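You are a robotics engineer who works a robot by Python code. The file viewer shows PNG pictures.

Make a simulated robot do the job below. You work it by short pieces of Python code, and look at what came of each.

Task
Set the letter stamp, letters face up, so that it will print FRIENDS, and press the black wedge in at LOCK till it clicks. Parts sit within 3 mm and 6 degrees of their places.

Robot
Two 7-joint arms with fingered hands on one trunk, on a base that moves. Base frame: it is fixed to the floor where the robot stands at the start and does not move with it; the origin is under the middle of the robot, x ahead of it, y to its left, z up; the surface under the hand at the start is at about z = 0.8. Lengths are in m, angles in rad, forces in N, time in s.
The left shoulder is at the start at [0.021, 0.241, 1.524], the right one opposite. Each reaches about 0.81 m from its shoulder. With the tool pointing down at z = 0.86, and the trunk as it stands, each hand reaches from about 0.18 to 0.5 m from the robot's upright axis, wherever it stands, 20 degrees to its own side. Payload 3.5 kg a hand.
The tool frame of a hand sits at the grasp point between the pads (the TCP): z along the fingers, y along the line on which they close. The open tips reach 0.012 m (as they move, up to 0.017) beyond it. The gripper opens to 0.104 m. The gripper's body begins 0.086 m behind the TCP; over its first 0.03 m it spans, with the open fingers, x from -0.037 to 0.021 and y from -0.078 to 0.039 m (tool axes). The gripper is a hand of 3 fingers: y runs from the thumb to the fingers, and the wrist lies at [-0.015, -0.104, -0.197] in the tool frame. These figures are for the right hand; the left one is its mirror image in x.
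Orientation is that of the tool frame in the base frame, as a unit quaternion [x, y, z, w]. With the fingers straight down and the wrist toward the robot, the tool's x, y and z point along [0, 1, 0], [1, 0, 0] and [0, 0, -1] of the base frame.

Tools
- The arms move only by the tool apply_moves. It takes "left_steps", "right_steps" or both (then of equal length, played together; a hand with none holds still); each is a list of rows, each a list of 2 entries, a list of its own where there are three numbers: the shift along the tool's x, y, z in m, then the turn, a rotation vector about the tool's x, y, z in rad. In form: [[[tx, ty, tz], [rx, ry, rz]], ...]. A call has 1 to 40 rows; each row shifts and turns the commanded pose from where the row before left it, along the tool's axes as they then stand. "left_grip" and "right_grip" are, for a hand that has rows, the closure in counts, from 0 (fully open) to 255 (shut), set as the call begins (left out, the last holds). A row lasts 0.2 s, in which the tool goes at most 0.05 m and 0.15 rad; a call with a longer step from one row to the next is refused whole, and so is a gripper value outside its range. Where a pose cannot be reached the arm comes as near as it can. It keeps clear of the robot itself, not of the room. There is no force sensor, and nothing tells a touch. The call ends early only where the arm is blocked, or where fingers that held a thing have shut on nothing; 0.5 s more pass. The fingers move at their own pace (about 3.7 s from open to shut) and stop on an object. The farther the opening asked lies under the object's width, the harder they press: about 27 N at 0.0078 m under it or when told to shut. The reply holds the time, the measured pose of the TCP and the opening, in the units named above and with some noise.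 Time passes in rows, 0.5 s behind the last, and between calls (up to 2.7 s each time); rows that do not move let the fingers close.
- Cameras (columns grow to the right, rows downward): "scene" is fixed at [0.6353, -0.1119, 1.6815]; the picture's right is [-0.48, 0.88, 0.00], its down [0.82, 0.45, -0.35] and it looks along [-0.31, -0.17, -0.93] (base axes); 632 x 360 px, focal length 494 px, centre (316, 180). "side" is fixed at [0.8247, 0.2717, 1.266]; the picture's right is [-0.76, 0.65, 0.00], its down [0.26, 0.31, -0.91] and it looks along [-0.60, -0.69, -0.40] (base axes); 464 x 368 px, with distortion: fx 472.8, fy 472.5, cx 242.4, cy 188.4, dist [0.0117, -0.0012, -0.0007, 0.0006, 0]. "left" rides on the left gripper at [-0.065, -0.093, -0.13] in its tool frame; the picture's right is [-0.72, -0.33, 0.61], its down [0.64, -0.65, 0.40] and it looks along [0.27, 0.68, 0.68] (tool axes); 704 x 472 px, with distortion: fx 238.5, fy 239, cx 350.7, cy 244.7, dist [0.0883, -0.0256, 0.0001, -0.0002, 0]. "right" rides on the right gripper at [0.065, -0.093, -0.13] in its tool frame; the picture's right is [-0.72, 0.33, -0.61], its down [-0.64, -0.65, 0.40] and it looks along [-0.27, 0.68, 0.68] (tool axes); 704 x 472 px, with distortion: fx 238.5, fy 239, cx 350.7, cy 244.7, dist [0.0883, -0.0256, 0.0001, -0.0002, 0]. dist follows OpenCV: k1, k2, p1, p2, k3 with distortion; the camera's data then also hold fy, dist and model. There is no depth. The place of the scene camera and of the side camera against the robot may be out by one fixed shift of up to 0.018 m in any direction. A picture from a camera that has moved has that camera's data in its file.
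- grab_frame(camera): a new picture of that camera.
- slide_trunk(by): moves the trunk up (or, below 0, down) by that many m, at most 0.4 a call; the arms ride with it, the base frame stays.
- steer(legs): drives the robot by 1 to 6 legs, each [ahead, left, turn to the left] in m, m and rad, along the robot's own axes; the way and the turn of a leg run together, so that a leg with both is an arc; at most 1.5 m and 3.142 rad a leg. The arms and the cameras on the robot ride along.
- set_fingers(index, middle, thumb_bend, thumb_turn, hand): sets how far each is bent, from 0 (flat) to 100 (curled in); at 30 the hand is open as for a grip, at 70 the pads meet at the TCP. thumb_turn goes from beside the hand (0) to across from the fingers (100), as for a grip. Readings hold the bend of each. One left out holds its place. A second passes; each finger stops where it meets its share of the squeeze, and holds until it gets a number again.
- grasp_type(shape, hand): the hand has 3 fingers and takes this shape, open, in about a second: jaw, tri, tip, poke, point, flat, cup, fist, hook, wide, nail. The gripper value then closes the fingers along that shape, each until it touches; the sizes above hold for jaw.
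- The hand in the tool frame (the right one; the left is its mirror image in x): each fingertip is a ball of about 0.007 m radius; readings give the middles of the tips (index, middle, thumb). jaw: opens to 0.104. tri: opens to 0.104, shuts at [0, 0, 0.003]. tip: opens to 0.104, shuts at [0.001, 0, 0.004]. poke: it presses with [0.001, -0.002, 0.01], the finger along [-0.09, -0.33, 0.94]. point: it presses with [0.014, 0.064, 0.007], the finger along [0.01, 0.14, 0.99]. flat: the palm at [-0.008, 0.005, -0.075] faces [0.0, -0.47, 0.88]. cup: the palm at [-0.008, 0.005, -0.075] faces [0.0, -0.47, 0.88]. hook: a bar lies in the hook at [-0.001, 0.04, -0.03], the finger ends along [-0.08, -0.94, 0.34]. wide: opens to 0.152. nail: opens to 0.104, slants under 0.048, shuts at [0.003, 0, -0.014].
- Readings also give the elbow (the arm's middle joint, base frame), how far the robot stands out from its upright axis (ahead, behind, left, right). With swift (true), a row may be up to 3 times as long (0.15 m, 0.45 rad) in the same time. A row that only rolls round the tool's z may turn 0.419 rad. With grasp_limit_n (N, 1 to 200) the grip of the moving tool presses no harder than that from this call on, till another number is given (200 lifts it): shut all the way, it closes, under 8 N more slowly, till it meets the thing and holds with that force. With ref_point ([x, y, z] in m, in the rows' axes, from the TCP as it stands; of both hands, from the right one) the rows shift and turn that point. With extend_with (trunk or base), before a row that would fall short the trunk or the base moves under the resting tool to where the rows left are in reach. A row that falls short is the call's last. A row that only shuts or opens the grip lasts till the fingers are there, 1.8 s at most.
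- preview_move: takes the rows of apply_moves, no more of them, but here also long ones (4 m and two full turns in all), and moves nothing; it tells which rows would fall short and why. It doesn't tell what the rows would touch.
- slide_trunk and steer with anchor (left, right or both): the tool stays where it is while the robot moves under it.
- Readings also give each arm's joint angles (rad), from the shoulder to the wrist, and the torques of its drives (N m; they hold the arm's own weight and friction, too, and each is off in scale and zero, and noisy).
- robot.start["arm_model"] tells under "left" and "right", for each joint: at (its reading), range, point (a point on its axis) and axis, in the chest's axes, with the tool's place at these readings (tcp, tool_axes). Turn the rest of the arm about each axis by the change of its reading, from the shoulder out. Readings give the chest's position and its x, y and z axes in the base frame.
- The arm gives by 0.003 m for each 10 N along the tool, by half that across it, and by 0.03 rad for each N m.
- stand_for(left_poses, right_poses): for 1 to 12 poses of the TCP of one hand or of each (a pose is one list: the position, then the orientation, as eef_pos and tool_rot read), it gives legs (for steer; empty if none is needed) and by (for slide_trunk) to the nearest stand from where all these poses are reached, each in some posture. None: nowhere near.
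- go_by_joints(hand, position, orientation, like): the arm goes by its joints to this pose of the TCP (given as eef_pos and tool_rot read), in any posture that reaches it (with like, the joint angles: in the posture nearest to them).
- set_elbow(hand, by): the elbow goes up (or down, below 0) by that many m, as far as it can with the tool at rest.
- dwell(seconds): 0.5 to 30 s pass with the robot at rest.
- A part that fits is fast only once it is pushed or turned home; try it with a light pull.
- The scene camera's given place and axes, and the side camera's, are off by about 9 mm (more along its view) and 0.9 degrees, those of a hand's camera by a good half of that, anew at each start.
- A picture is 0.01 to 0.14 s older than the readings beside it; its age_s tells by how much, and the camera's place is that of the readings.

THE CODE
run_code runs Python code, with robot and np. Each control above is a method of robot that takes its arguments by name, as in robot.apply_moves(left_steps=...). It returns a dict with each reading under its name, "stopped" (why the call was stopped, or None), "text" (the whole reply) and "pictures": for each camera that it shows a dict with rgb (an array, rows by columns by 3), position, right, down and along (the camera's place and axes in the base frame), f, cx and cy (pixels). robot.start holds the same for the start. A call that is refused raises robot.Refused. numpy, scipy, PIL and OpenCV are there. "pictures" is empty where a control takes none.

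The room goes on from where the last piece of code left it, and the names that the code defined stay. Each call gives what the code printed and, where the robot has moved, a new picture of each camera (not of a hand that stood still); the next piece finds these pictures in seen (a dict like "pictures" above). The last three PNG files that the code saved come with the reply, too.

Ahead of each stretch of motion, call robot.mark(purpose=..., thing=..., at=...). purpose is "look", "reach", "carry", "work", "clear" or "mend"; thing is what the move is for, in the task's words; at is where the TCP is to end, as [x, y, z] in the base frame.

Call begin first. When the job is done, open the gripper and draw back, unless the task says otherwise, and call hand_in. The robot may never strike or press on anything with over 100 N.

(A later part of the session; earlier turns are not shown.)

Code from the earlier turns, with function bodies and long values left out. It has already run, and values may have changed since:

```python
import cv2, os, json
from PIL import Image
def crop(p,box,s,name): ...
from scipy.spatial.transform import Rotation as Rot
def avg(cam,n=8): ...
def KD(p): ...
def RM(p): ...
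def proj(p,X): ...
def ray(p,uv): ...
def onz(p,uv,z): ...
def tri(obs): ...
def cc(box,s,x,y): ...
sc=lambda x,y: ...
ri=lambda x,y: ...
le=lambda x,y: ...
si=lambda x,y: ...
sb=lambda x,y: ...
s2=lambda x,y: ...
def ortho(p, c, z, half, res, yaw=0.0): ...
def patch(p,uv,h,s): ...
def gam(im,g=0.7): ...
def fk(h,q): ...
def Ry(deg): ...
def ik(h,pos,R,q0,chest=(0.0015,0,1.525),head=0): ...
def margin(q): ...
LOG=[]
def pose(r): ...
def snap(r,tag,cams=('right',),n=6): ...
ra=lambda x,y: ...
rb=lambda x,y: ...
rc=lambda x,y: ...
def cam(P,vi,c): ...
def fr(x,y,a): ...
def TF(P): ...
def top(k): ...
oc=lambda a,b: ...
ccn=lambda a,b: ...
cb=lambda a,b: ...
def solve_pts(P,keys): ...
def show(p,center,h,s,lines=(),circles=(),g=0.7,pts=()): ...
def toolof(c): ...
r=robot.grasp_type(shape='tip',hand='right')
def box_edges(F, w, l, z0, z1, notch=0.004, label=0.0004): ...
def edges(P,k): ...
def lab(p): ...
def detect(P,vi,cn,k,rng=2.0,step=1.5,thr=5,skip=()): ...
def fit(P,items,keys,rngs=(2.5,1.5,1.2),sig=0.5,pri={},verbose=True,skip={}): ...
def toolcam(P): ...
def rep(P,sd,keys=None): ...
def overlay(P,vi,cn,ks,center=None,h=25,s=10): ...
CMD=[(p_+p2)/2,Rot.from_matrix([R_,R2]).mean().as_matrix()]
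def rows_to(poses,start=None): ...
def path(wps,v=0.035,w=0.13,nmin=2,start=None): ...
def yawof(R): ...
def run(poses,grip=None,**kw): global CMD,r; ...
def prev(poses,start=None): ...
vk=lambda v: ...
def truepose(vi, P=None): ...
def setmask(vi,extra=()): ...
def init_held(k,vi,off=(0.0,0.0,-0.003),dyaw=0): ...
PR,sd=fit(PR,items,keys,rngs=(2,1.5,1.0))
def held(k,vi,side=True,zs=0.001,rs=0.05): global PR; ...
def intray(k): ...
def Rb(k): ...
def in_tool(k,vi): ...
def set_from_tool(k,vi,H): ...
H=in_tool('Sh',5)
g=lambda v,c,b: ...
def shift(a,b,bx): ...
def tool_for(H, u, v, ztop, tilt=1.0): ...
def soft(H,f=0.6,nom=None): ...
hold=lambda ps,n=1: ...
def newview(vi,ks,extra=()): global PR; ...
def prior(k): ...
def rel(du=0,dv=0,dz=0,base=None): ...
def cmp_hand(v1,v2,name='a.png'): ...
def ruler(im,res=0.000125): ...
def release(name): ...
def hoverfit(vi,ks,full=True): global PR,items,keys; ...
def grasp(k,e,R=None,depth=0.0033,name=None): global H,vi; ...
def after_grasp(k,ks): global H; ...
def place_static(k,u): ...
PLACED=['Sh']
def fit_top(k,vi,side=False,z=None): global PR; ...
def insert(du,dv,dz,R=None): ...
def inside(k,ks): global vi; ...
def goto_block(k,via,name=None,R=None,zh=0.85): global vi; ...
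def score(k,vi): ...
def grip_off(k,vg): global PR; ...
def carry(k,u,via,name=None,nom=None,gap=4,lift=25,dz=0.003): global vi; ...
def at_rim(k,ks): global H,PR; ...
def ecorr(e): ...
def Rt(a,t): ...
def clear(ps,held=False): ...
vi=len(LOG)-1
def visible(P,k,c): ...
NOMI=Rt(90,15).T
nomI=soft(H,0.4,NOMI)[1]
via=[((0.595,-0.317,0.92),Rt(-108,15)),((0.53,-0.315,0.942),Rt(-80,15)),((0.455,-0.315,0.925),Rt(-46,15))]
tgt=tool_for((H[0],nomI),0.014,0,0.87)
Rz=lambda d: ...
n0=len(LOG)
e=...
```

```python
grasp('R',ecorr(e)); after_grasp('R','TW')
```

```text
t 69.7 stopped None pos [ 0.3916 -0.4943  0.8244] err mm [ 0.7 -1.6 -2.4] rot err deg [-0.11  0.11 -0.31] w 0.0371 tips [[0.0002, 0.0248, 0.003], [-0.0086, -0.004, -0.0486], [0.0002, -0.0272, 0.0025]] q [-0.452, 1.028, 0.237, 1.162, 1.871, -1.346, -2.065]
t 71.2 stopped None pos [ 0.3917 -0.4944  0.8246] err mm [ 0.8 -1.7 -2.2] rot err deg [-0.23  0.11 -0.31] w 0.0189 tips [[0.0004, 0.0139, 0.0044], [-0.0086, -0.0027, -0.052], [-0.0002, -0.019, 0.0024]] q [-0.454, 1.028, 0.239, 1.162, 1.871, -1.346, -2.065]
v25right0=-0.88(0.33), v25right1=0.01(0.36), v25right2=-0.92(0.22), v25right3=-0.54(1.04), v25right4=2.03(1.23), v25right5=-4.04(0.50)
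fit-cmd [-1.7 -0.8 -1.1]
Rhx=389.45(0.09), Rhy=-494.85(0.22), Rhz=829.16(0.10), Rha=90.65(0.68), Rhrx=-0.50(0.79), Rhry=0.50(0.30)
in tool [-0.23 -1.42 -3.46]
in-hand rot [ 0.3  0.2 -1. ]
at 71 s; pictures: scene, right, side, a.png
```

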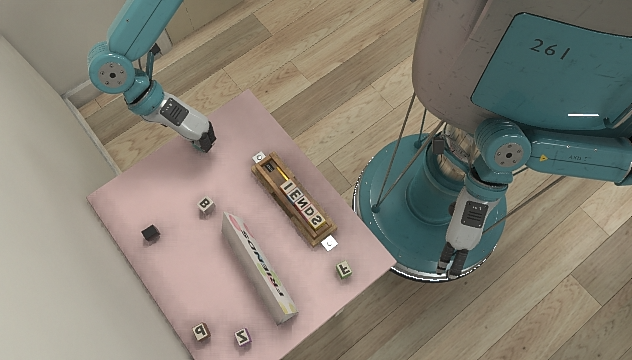

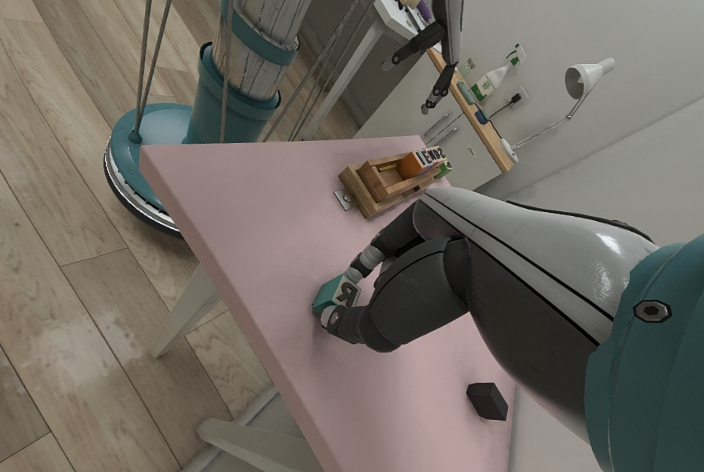

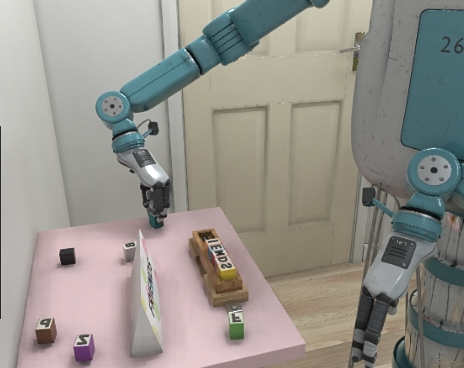

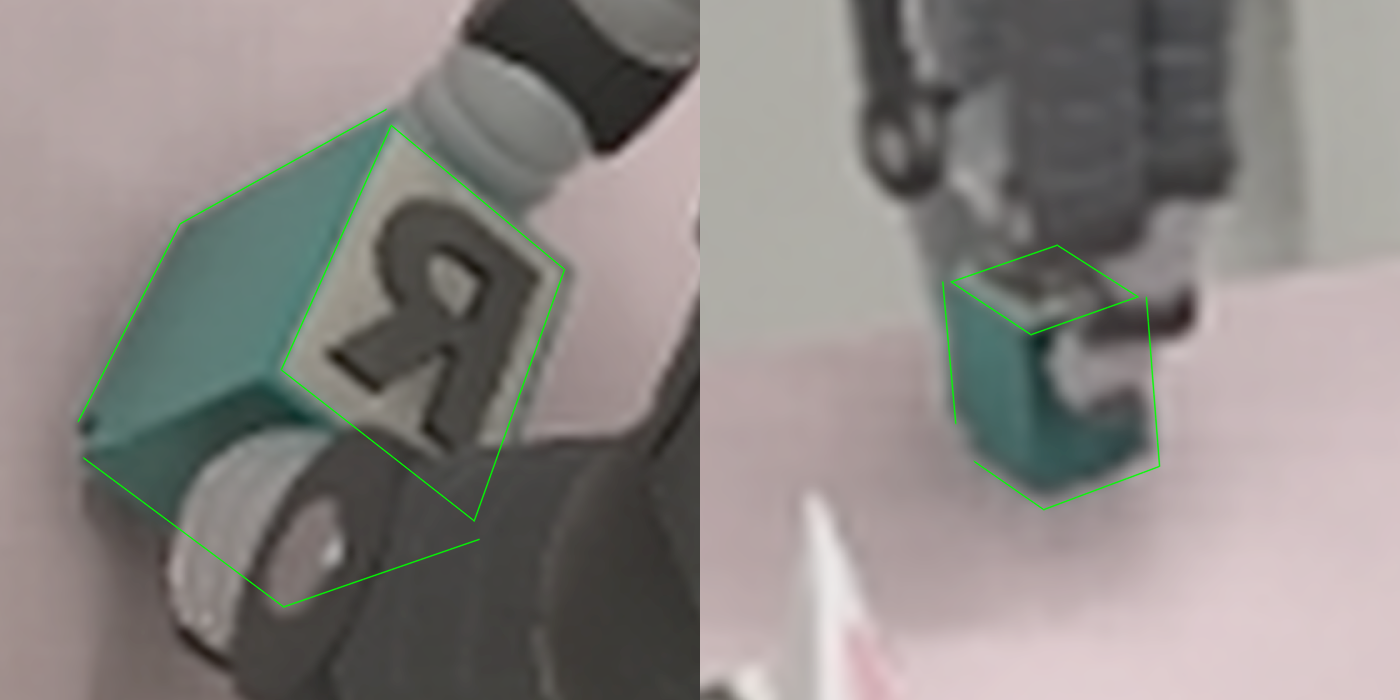

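```python
ET=np.array([-0.0005,-0.0011,-0.0002])
carry('R',30.2,[((0.395,-0.42,0.88),Ry(30))],lift=25); at_rim('Rh','TF')
```

```text
every row is in reach
right fingertips at the last pose, as now bent (base frame): [[0.401, -0.321, 0.862], [0.382, -0.323, 0.918], [0.371, -0.308, 0.863]]
t 75.4 stopped None pos [ 0.3894 -0.3147  0.8657] err mm [ 1.6 -0.7 -0.6] rot err deg [-0.06 -0.32  0.08] w 0.017 tips [[0.0005, 0.0148, 0.0039], [-0.0086, -0.002, -0.0591], [-0.0002, -0.019, 0.0024]] q [-0.623, 0.115, 0.265, 2.356, -0.101, -1.15, 0.611]
v26right0=0.95(0.21), v26right1=0.19(0.25), v26right2=0.85(0.17), v26right3=-1.29(1.09), v26right4=-0.06(1.12), v26right5=-1.79(0.50)
fit-cmd [-0.4 -1.1 -1.2]
from grasp:
Rh top uvz [3.420e+01 1.000e-01 8.685e+02] bottom [3.400e+01 1.000e-01 8.406e+02] dyaw 1.0
Eh top uvz [-9.600e+00 -3.000e-01  8.553e+02] bottom [-9.600e+00 -3.000e-01  8.273e+02] dyaw 3.1
Ih top uvz [1.070e+01 6.000e-01 8.553e+02] bottom [1.070e+01 6.000e-01 8.273e+02] dyaw 3.9
refit:
Rh top uvz [ 3.390e+01 -5.000e-01  8.691e+02] bottom [ 3.400e+01 -4.000e-01  8.412e+02] dyaw 0.9
glyph shift [-0.13222584 -0.13600604]
at 75 s; pictures: scene, right, side, a.png
```

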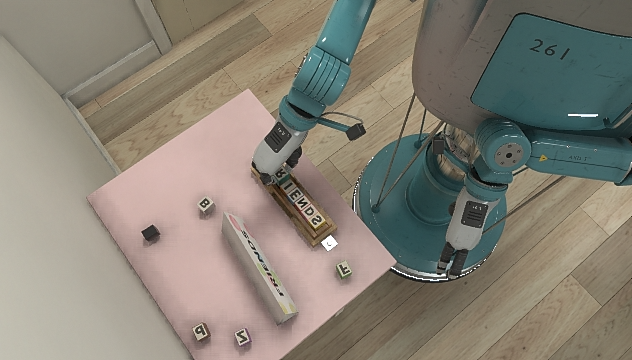

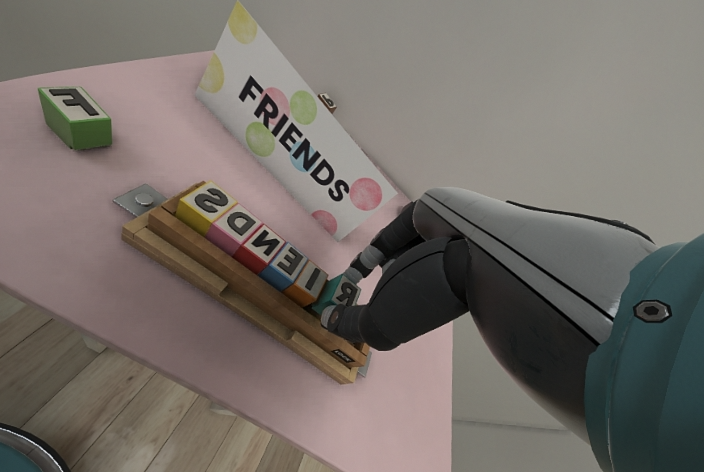

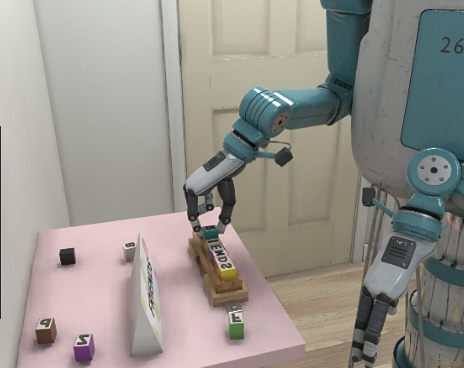

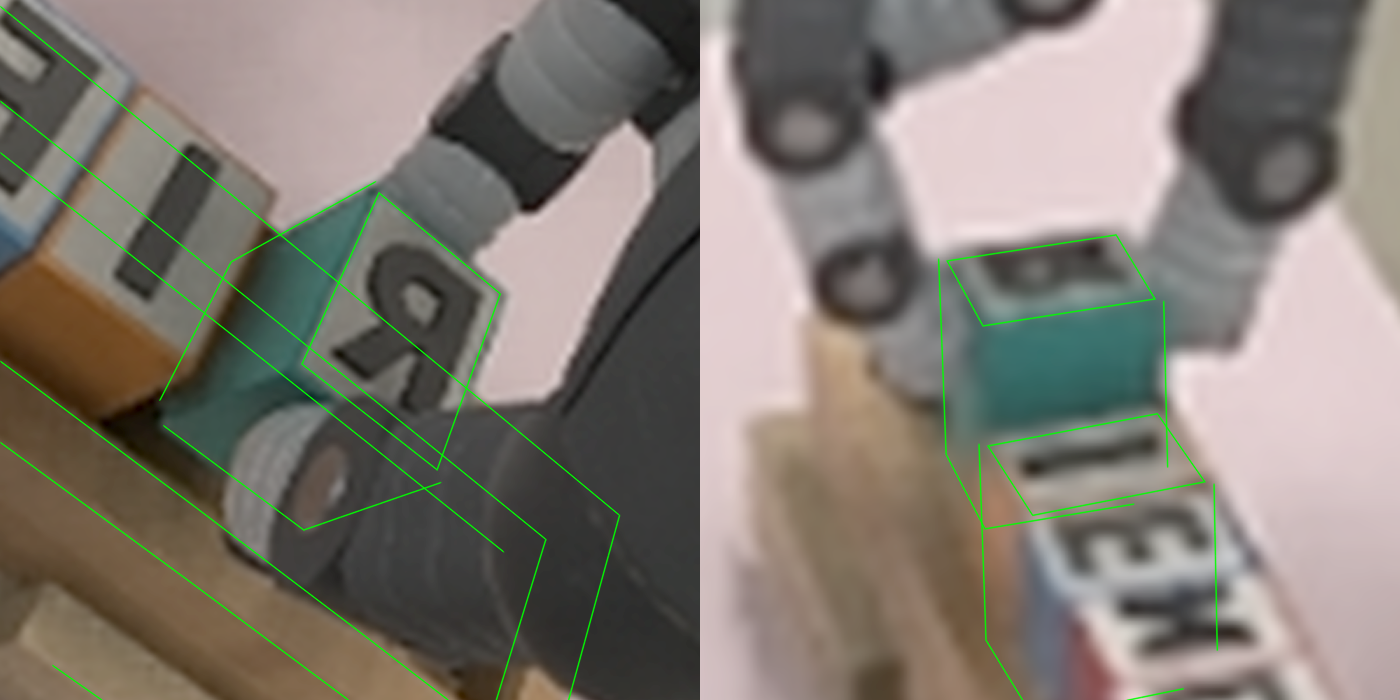

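```python
def rowview(vis,z=None,name='a.png',cn='right'):
    F=TF(PR); ims=[]
    for v in vis:
        im=gam(ortho(cam(PR,v,cn),F(0,0,0),z or PR['zf']+PR['bh'],(0.1,0.024),0.000125,PR['ta']),0.65).copy(); h,w=im.shape[:2]
        for mm in range(-80,81,20):
            x=int(round(w/2+mm*8)); cv2.line(im,(x,h//2-125),(x,h//2-100),(0,255,0),1); cv2.line(im,(x,h//2+100),(x,h//2+125),(0,255,0),1); cv2.putText(im,str(mm),(x-12,14),0,0.45,(0,0,255),1)
            for sg in(-1,1): cv2.line(im,(x-12,h//2+sg*96),(x+12,h//2+sg*96),(0,255,0),1)
        ims.append(im)
    Image.fromarray(np.vstack(ims)).save(name)
rowview([22,23,26])
```

```text
at 75 s; pictures: a.png
```

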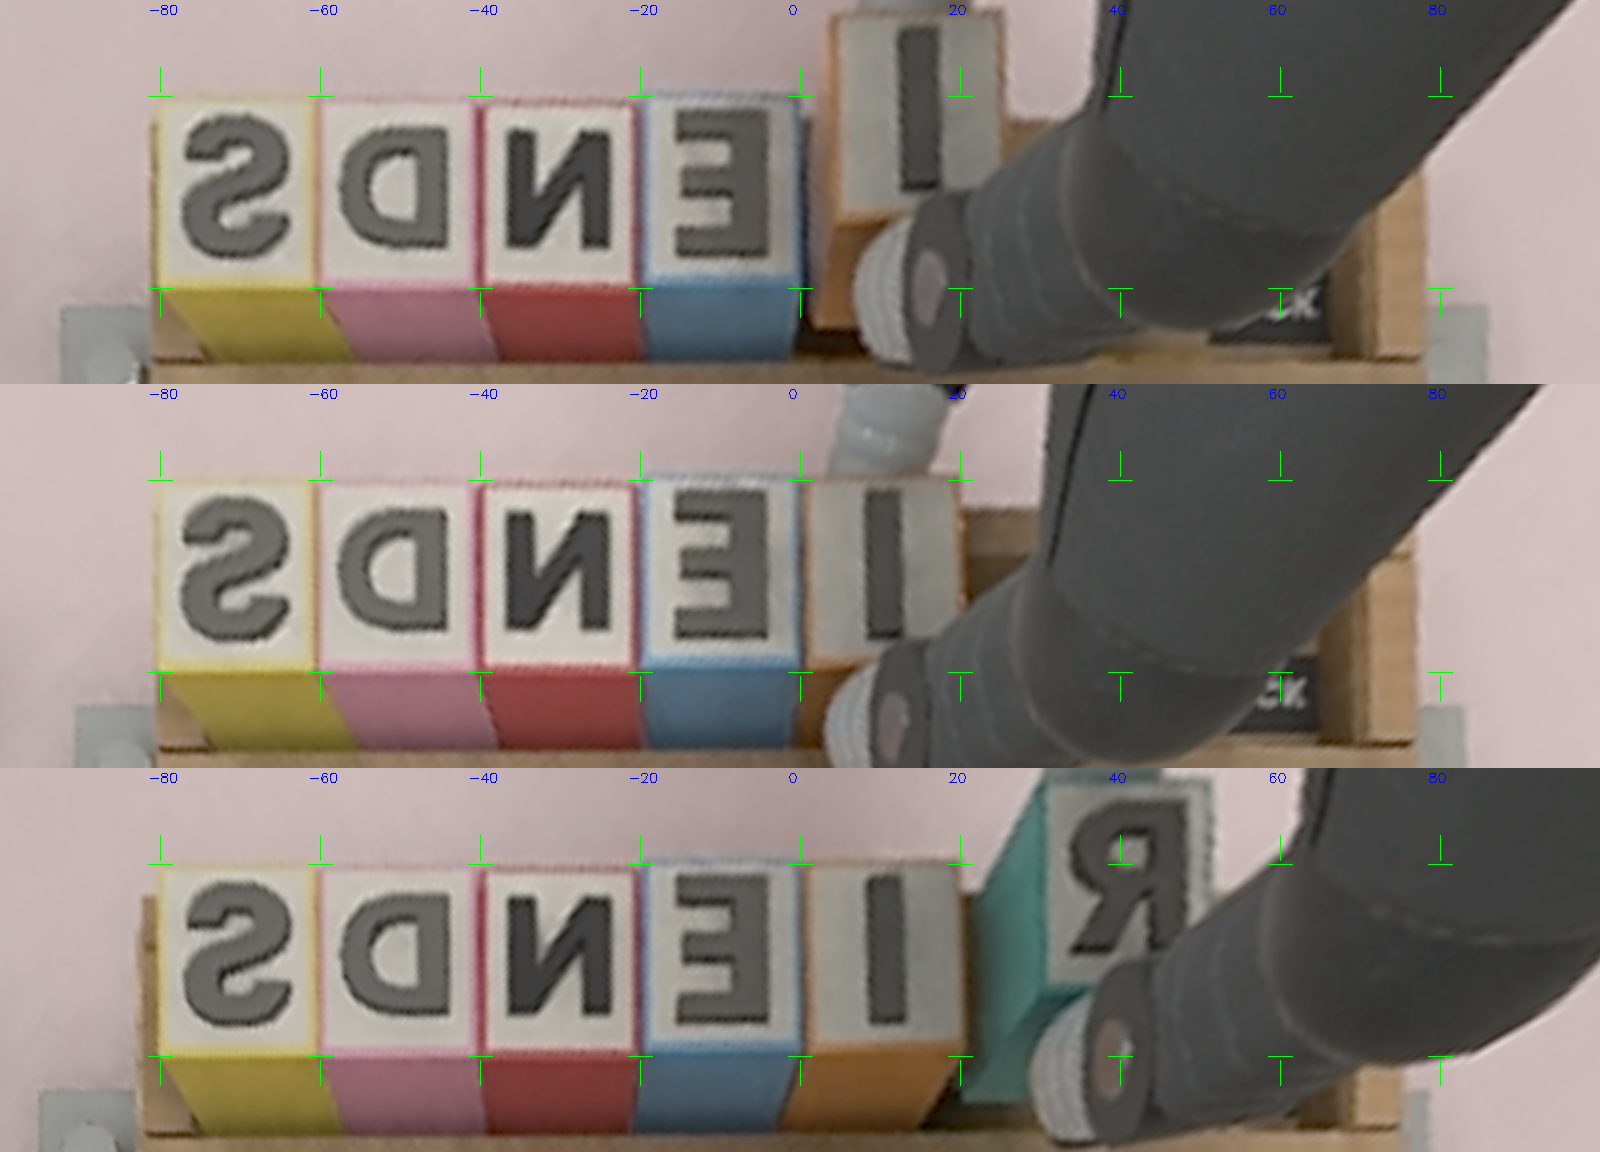

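```python
for j in PLACED: PR[j+'a']=PR['ta']
insert(-3.6,0.2,-13.5,R=Rz(-0.5)@CMD[1]); inside('Rh','TF'); rowview([vi],name='b.png')
```

```text
t 77.0 stopped None pos [ 0.391  -0.3108  0.8518] err mm [ 1.6  0.  -1. ] rot err deg [-0.   -0.41  0.01] w 0.0169 tips [[0.0005, 0.0148, 0.0039], [-0.0086, -0.002, -0.0591], [-0.0002, -0.019, 0.0024]] q [-0.634, 0.22, 0.183, 2.307, -0.148, -1.134, 0.768]
v27right0=0.77(0.20), v27right1=0.82(0.23), v27right2=0.92(0.15), v27right3=-0.98(1.09), v27right4=0.65(1.10), v27right5=-2.37(0.47)
fit-cmd [ 0.4 -0.9 -1.3]
Rh top uvz [ 30.1   0.9 854.9] bottom [ 29.9   0.9 827. ] dyaw 0.5
Eh top uvz [-1.050e+01 -4.000e-01  8.553e+02] bottom [-1.050e+01 -4.000e-01  8.273e+02] dyaw 0.6
Ih top uvz [9.700e+00 3.000e-01 8.553e+02] bottom [9.700e+00 3.000e-01 8.273e+02] dyaw 0.6
Rh top uvz [ 29.8   0.9 855.3] bottom [ 29.8   0.9 827.3] dyaw 0.5
[-1.63, 1.05, 1.76, 4.88, -0.08, 0.55, 0.0] [-1.16, 1.52, 1.63, 4.77, -0.18, 0.35, 0.02]
glyph shift px [-0.02186465 -0.03804431]
at 77 s; pictures: scene, right, side, a.png, b.png
```

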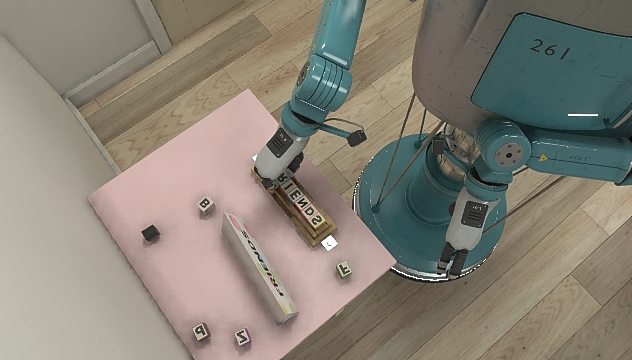

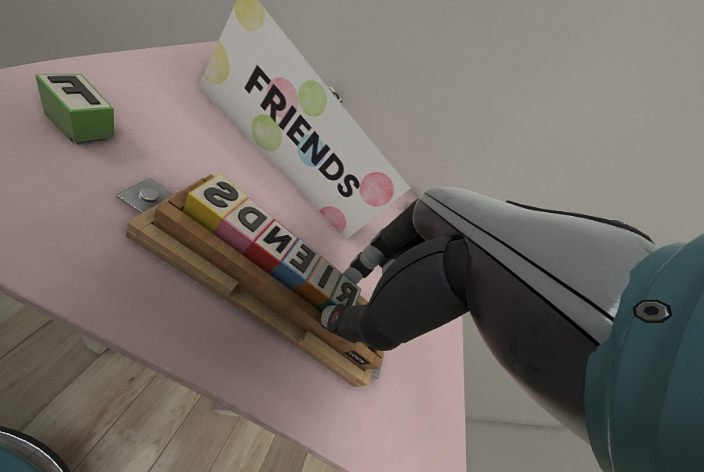

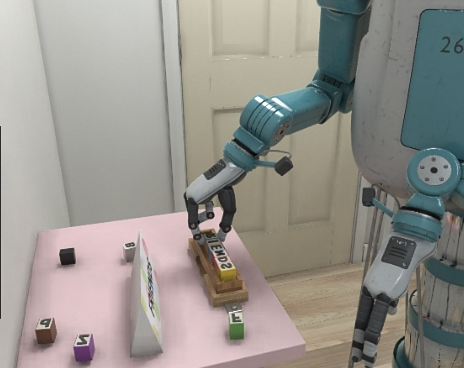

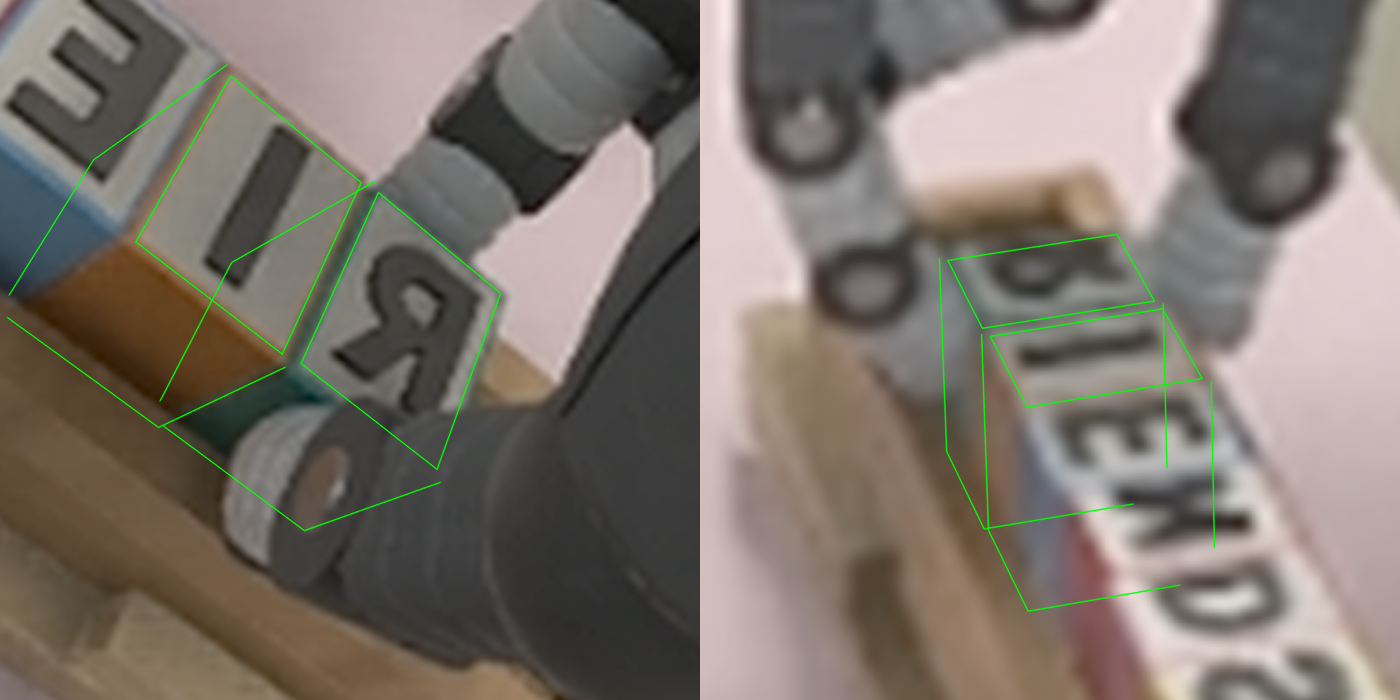

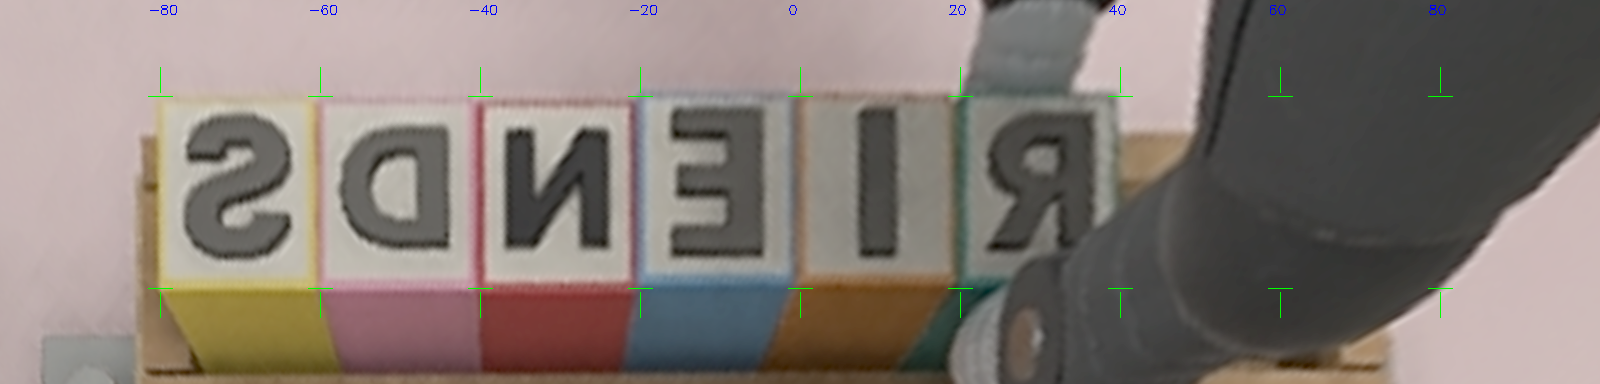

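```python
release('letter R'); PLACED.append('Rh')
n0=len(LOG); goto_block('F',[((0.435,-0.228,0.886),Ry(15))])
if len(LOG)>n0:
    e=hoverfit(vi,'F',full=False)
    Image.fromarray(np.hstack([overlay(PR,vi,'right','F',None,35,10)])).save('a.png')
```

```text
t 78.4 stopped None pos [ 0.391  -0.3108  0.8519] err mm [ 1.6  0.  -0.9] rot err deg [-0.   -0.41  0.01] w 0.0357 tips [[-0.0003, 0.0258, 0.0039], [-0.0094, -0.0051, -0.0493], [0.0001, -0.0273, 0.0036]] q [-0.634, 0.22, 0.183, 2.307, -0.148, -1.134, 0.768]
every row is in reach
right fingertips at the last pose, as now bent (base frame): [[0.489, -0.119, 0.846], [0.479, -0.148, 0.899], [0.459, -0.162, 0.847]]
t 81.5 stopped None pos [ 0.4736 -0.1421  0.8485] err mm [-0.4 -3.6 -1.5] rot err deg [-0.04  0.25 -0.  ] w 0.036 tips [[-0.0003, 0.0258, 0.0039], [-0.0091, -0.0035, -0.0482], [0.0001, -0.0273, 0.0036]] q [0.017, 0.747, -0.412, 1.96, 0.759, -0.922, -0.18]
fit-cmd [-1.4 -1.5 -1.1] [ 0.07  0.18 -0.17]
at 82 s; pictures: scene, right, side, a.png
```

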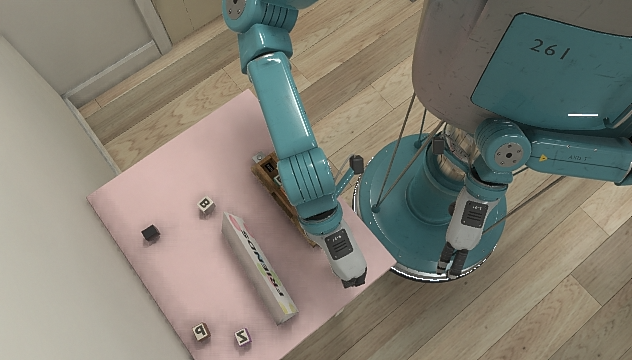

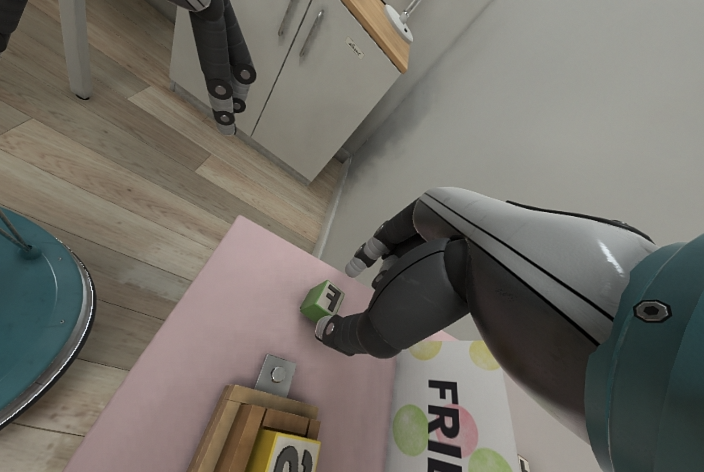

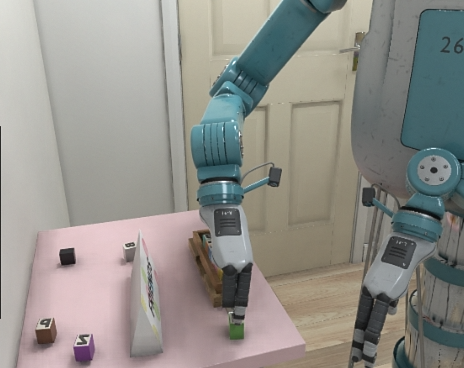

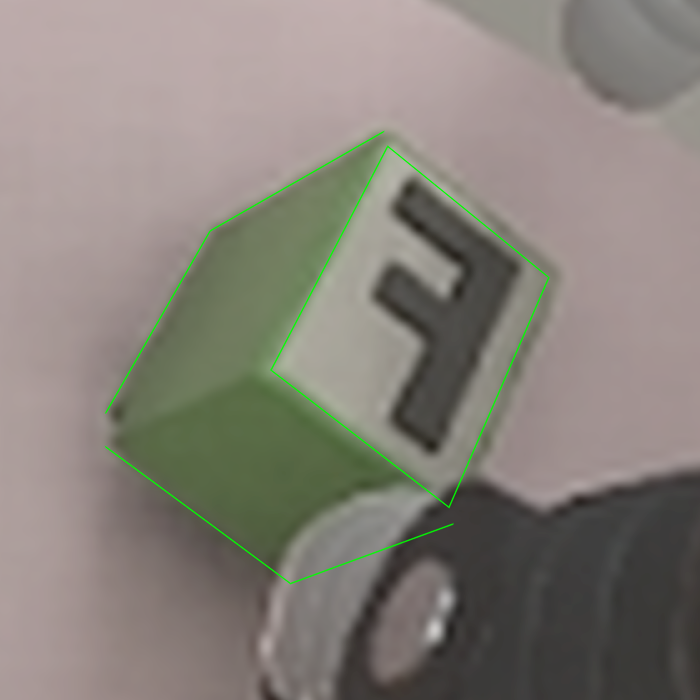

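```python
grasp('F',ecorr(e)); setmask(vi,['Sh','Dh'])
PR,sd=fit(PR,[(vi,'right','T')],vk(vi),rngs=(3,2,1.2),verbose=False); rep(PR,sd); print((truepose(vi)[0]-CMD[0])*1e3)
H=grip_off('Fh',vi); soft(H)
Image.fromarray(np.hstack([overlay(PR,vi,'right',['Fh'],None,35,10),overlay(PR,vi,'right',['T'],TF(PR)(-.08,0,.84),70,5)])).save('a.png')
```

```text
t 82.4 stopped None pos [ 0.4757 -0.1396  0.8274] err mm [-0.6 -2.8  0.6] rot err deg [ 0.03  0.11 -0.11] w 0.036 tips [[-0.0003, 0.0258, 0.0039], [-0.0091, -0.0035, -0.0482], [0.0001, -0.0273, 0.0036]] q [0.026, 0.714, -0.442, 1.88, 0.752, -0.867, -0.22]
t 83.9 stopped None pos [ 0.4755 -0.1398  0.8274] err mm [-0.8 -3.   0.6] rot err deg [ 0.03  0.11 -0.11] w 0.0179 tips [[0.0006, 0.014, 0.0037], [-0.0074, -0.0033, -0.0518], [0.0001, -0.0192, 0.0033]] q [0.026, 0.714, -0.44, 1.88, 0.75, -0.869, -0.22]
v29right0=0.82(0.39), v29right1=-0.25(0.46), v29right2=0.55(0.65), v29right3=0.61(1.81), v29right4=-1.36(1.88), v29right5=-0.82(1.82)
[ 1.1523343  -2.623819   -0.09029206]
Fhx=474.04(0.21), Fhy=-140.02(0.17), Fhz=829.14(0.10), Fha=57.15(1.04), Fhrx=1.59(0.65), Fhry=0.67(0.56)
in tool [ 2.42 -2.48 -2.38]
in-hand rot [-1.7  0.6 -2.3]
code12:3: RuntimeWarning: invalid value encountered in cast
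  im=gam(patch(p,center,h,s),g).copy(); T=lambda uv:np.round(((np.array(uv)-center+h)*s)*16).astype(int)
at 84 s; pictures: scene, right, side, a.png
```

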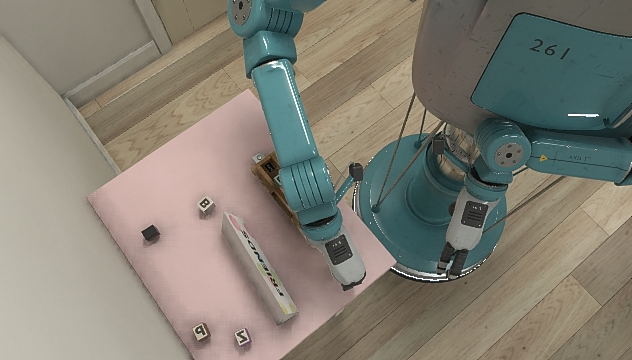

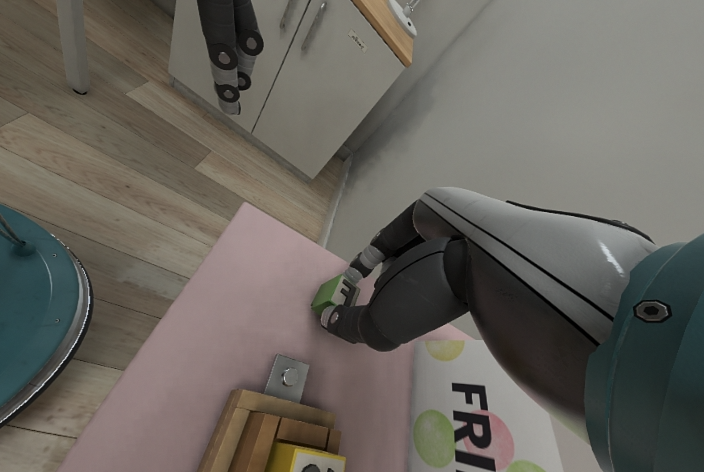

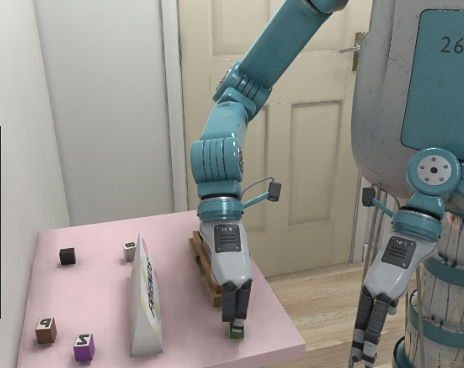

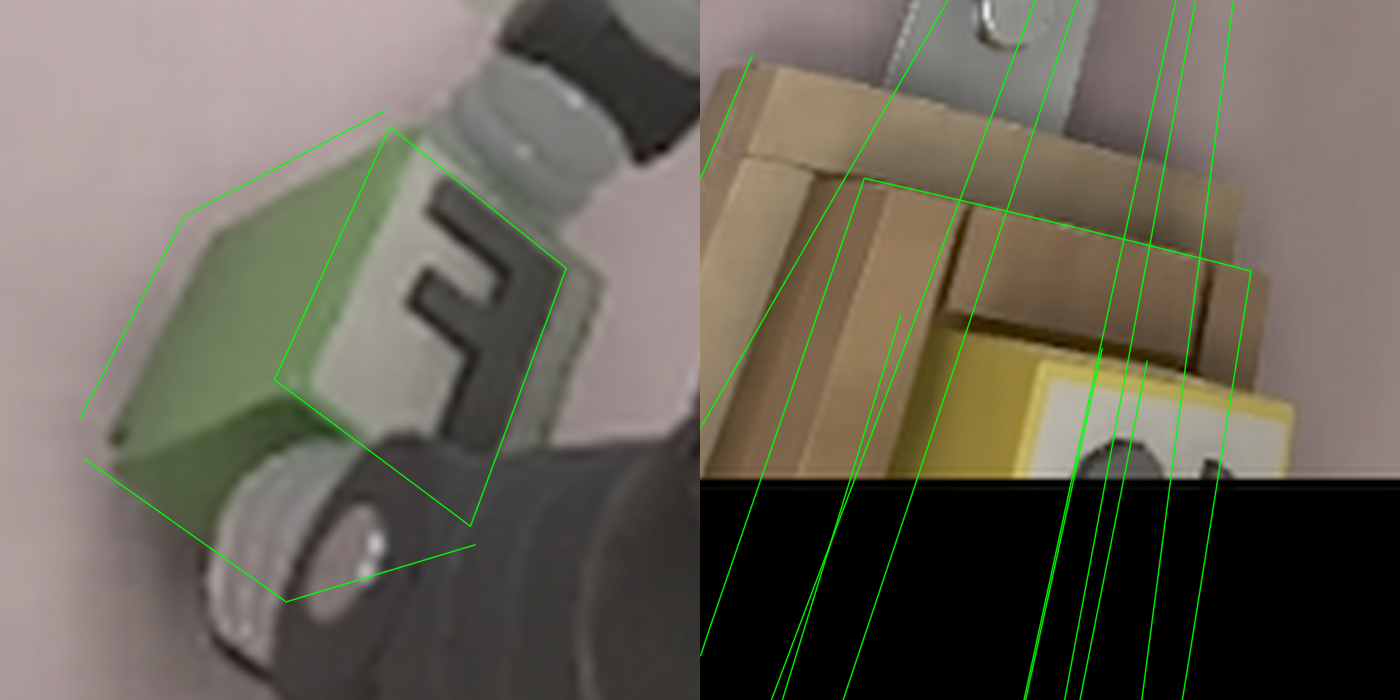

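```python
def force_pose(vi,p):
    for i in range(6): PR['v%dright%d'%(vi,i)]=0.
    dd=RM(LOG[vi]['right'])@(p-truepose(vi)[0])
    for i in range(3): PR['v%dright%d'%(vi,i)]=dd[i]
force_pose(vi,CMD[0]+np.array([-0.0012,-0.0018,-0.0005]))
H=grip_off('Fh',vi); soft(H)
Image.fromarray(overlay(PR,vi,'right',['Fh'],None,35,10)).save('a.png')
```

```text
Fhx=473.47(0.17), Fhy=-140.57(0.19), Fhz=829.12(0.10), Fha=56.95(0.71), Fhrx=1.26(0.83), Fhry=0.39(0.31)
in tool [ 0.18 -2.58 -2.77]
in-hand rot [-1.4  0.2 -2. ]
at 84 s; pictures: a.png
```

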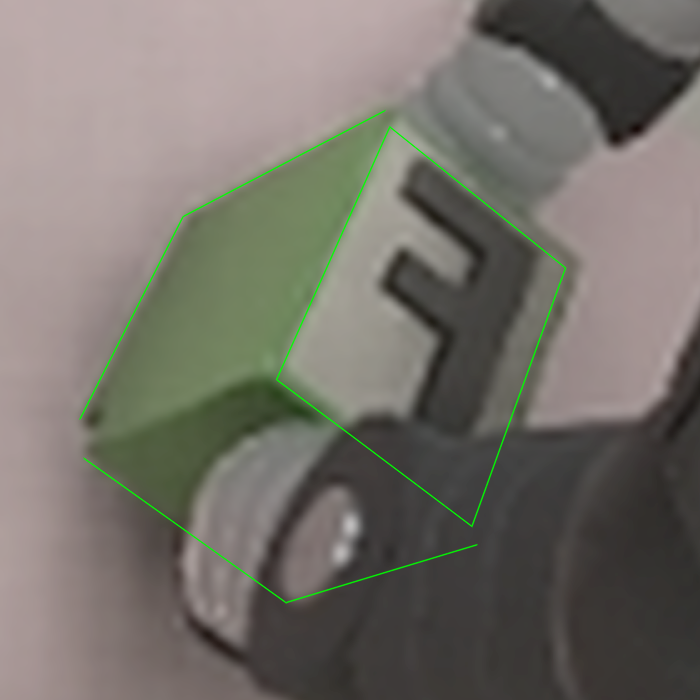

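```python
ET=np.array([-0.0003,-0.0012,-0.0008])
tg=tool_for((H[0],soft(H,0.35)[1]),0.0545,0,PR['ztop']+PR['bh']+0.003); tg=(tg[0]-ET,tg[1])
ps=hold(path([rel(dz=35),((0.458,-0.185,0.895),Ry(35)),((0.42,-0.265,0.9),Ry(2)),rel(-2,2,24,tg),rel(0.5,0,12,tg),tg],v=0.03),2)
clear(ps,True); F=TF(PR); o=F(0,0,0); print([(round((p-o)@(F(1,0,0)-o)*1e3),round(p[2]*1e3)) for p,R in ps]); prev(ps+[rel(-4,0,-15,tg)])
```

```text
in-hand rot [-1.4  0.2 -2. ]
clear wall 0.232 card 0.062
[(-165, 845), (-163, 868), (-146, 884), (-122, 893), (-102, 896), (-82, 898), (-63, 899), (-43, 900), (-22, 900), (2, 899), (28, 897), (47, 894), (54, 879), (53, 868), (53, 868), (53, 868)]
every row is in reach
right fingertips at the last pose, as now bent (base frame): [[0.395, -0.337, 0.848], [0.377, -0.338, 0.904], [0.365, -0.324, 0.849]]
at 84 s; pictures: scene, side
```

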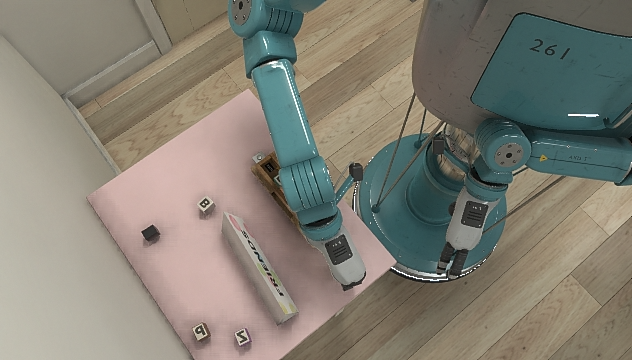

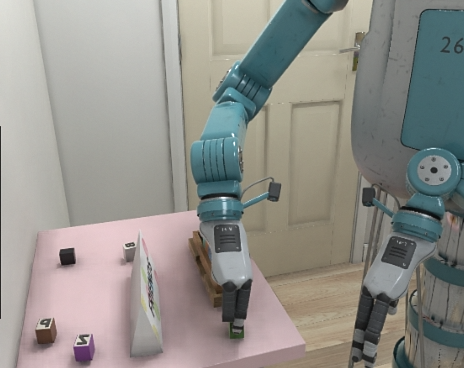

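```python
ps=ps[:11]+[rel(-5,1,28,tg),rel(2,0,22,tg),rel(1.5,0,10,tg),tg,tg,tg]
robot.mark(purpose='carry',thing='letter F',at=list(TF(PR)(0.05,0,0.852)))
run(ps); snap(r,'rimF',('right','side','scene')); vi=len(LOG)-1
for j in PLACED: PR[j+'a']=PR['ta']
at_rim('Fh','T'); rowview([vi],name='b.png')
```

```text
Traceback (most recent call last):
  File "code59", line 4, in <module>
    run(ps); snap(r,'rimF',('right','side','scene')); vi=len(LOG)-1
    ~~~^^^^
  File "code16", line 27, in run
    r=robot.apply_moves(**a); CMD=[np.array(poses[-1][0]),np.array(poses[-1][1])]; r['cmd']=list(CMD); p,R=pose(r)
Refused: row 12 steps farther than a row can; nothing moved
at 84 s; pictures: scene, side
```

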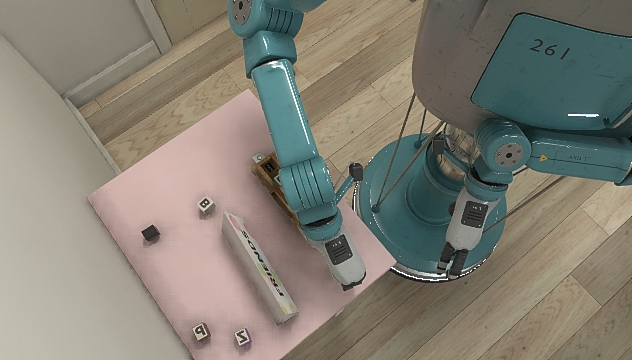

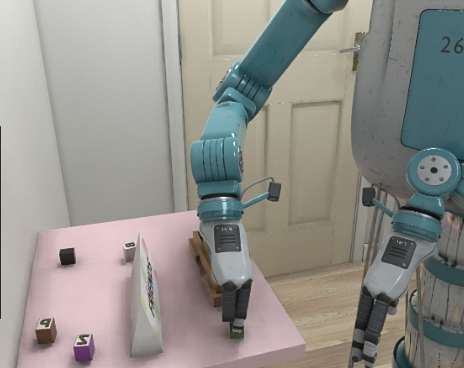

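```python
ps=path([rel(dz=35),((0.458,-0.185,0.895),Ry(35)),((0.42,-0.265,0.9),Ry(2)),rel(-2,1,27,tg)],v=0.03)+[rel(2,0,20,tg),rel(1.5,0,9,tg),tg,tg,tg]
run(ps); snap(r,'rimF',('right','side','scene')); vi=len(LOG)-1
for j in PLACED: PR[j+'a']=PR['ta']
at_rim('Fh','T'); rowview([vi],name='b.png')
```

```text
t 87.9 stopped None pos [ 0.3813 -0.3347  0.8656] err mm [ 0.7 -1.2 -2. ] rot err deg [ 0.3  -0.08  0.05] w 0.0176 tips [[0.0015, 0.0147, 0.0041], [-0.0079, -0.0031, -0.0585], [0.0001, -0.0192, 0.0033]] q [-0.709, 0.298, 0.257, 2.361, -0.045, -1.148, 0.798]
v30right0=0.84(0.37), v30right1=-0.39(0.35), v30right2=-0.06(0.25), v30right3=0.11(1.48), v30right4=-0.09(1.66), v30right5=-0.27(0.98)
fit-cmd [-1.2 -0.9 -0. ]
from grasp:
Fh top uvz [ 54.6  -0.9 870.3] bottom [ 5.440e+01 -5.000e-01  8.424e+02] dyaw 1.2
Ih top uvz [9.700e+00 5.000e-01 8.553e+02] bottom [9.700e+00 5.000e-01 8.273e+02] dyaw 0.3
Rh top uvz [3.000e+01 4.000e-01 8.553e+02] bottom [3.000e+01 4.000e-01 8.273e+02] dyaw 1.0
refit:
Fh top uvz [ 5.430e+01 -6.000e-01  8.704e+02] bottom [ 5.390e+01 -3.000e-01  8.424e+02] dyaw 0.2
glyph shift [-0.139029 -0.833727]
at 88 s; pictures: scene, right, side, a.png, b.png
```

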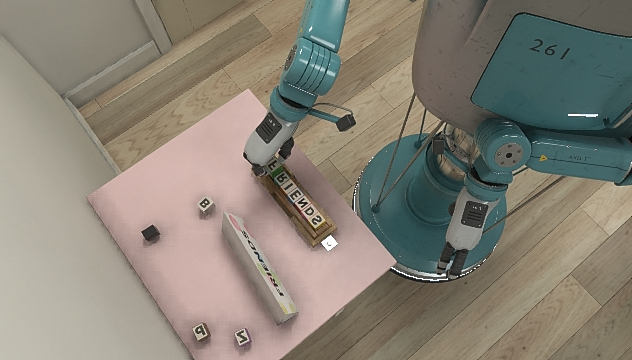

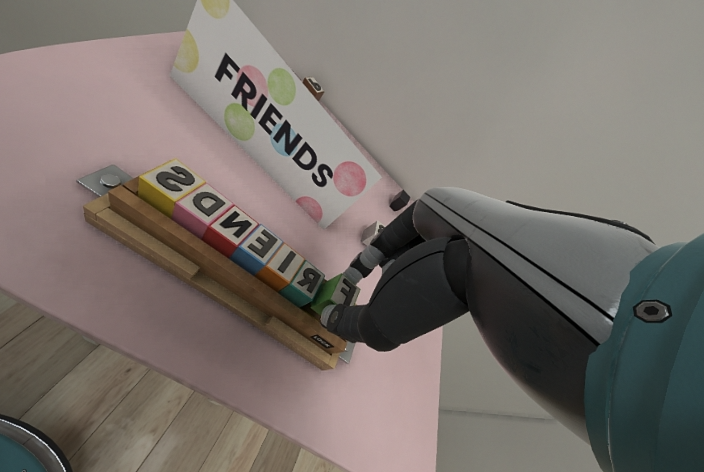

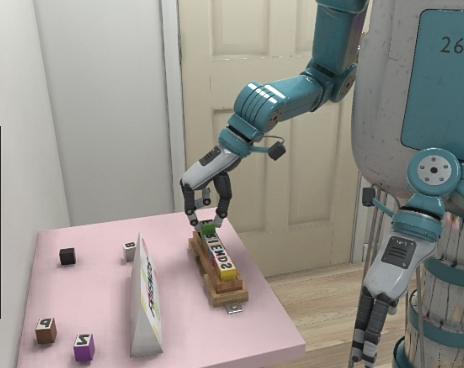

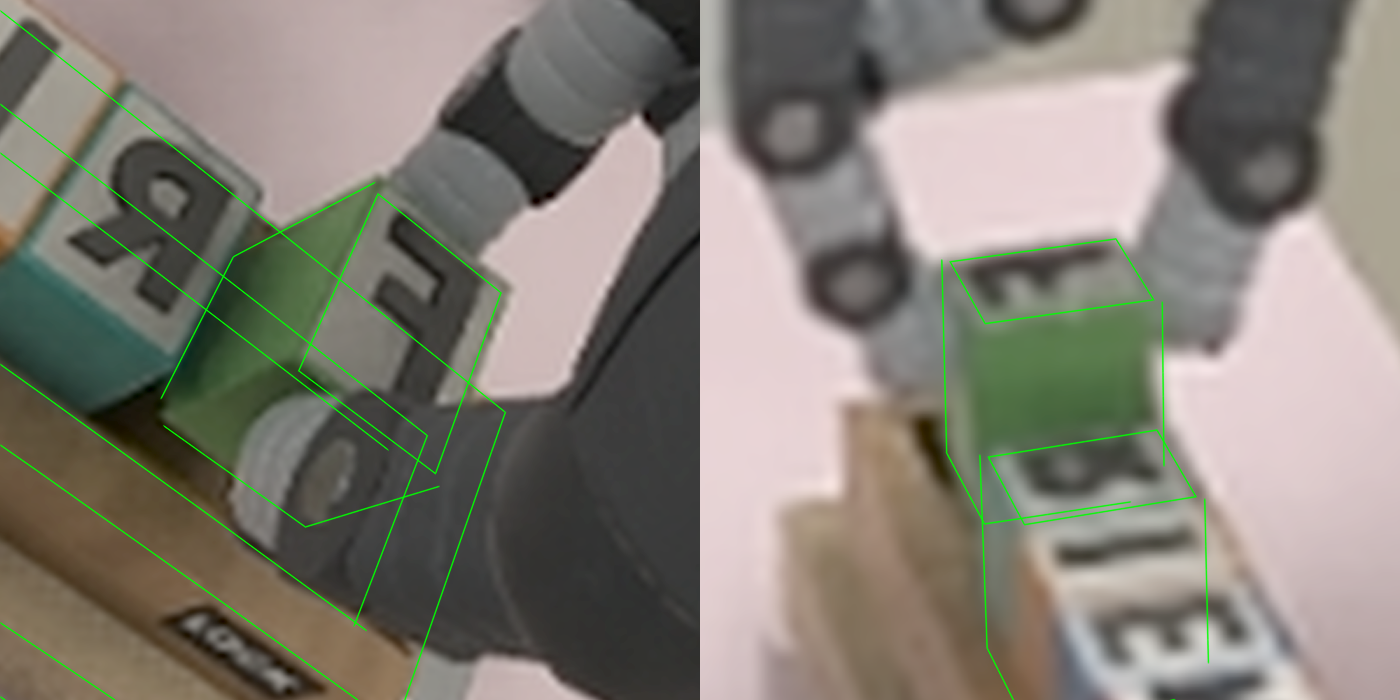

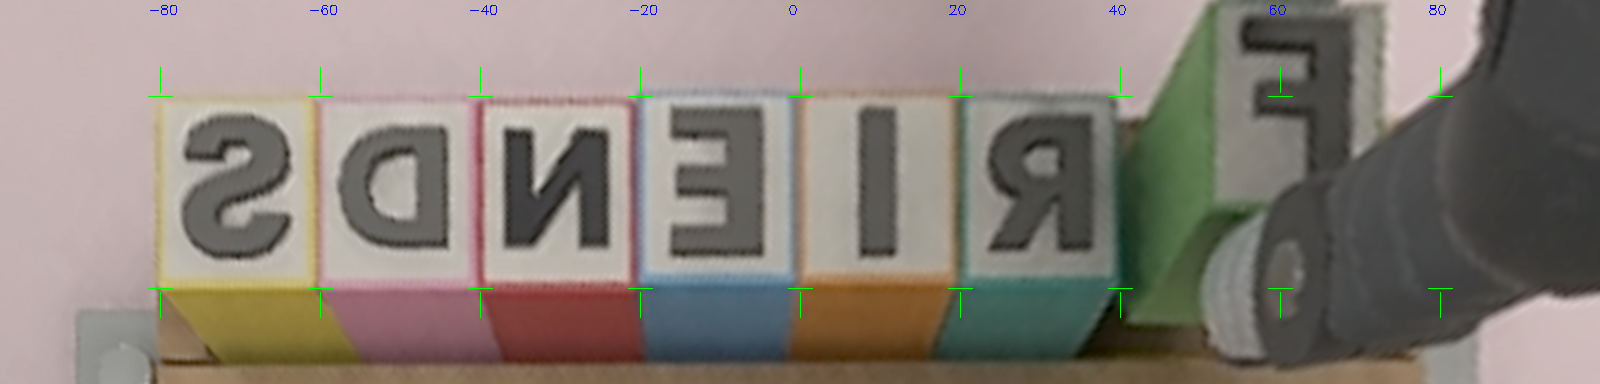

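```python
insert(-4.2,0.3,-15.0); inside('Fh','T'); rowview([vi],name='b.png')
```

```text
t 89.4 stopped None pos [ 0.3833 -0.3318  0.8526] err mm [ 0.8 -2.1  0. ] rot err deg [ 0.3  -0.08  0.05] w 0.016 tips [[0.0, 0.0146, 0.0035], [-0.0078, -0.0019, -0.0589], [0.0001, -0.0192, 0.0033]] q [-0.686, 0.283, 0.23, 2.307, -0.073, -1.114, 0.799]
v31right0=-0.04(0.35), v31right1=0.46(0.33), v31right2=-0.92(0.22), v31right3=1.06(1.51), v31right4=1.11(1.67), v31right5=-0.05(0.98)
fit-cmd [ 0.  -1.7 -0.3]
Fh top uvz [5.060e+01 8.000e-01 8.551e+02] bottom [ 50.4   1.1 827.1] dyaw 1.2
Ih top uvz [9.800e+00 8.000e-01 8.553e+02] bottom [9.800e+00 8.000e-01 8.273e+02] dyaw 0.3
Rh top uvz [3.000e+01 4.000e-01 8.553e+02] bottom [3.000e+01 4.000e-01 8.273e+02] dyaw 0.6
Fh top uvz [5.030e+01 5.000e-01 8.553e+02] bottom [5.030e+01 5.000e-01 8.273e+02] dyaw 0.2
[-2.62, 2.65, 2.39, 4.77, -0.24, 0.37, 0.08] [-2.56, 2.19, 2.13, 4.88, -0.21, 0.46, 0.07]
glyph shift px [-0.21761781  0.37668988]
at 89 s; pictures: scene, right, side, a.png, b.png
```

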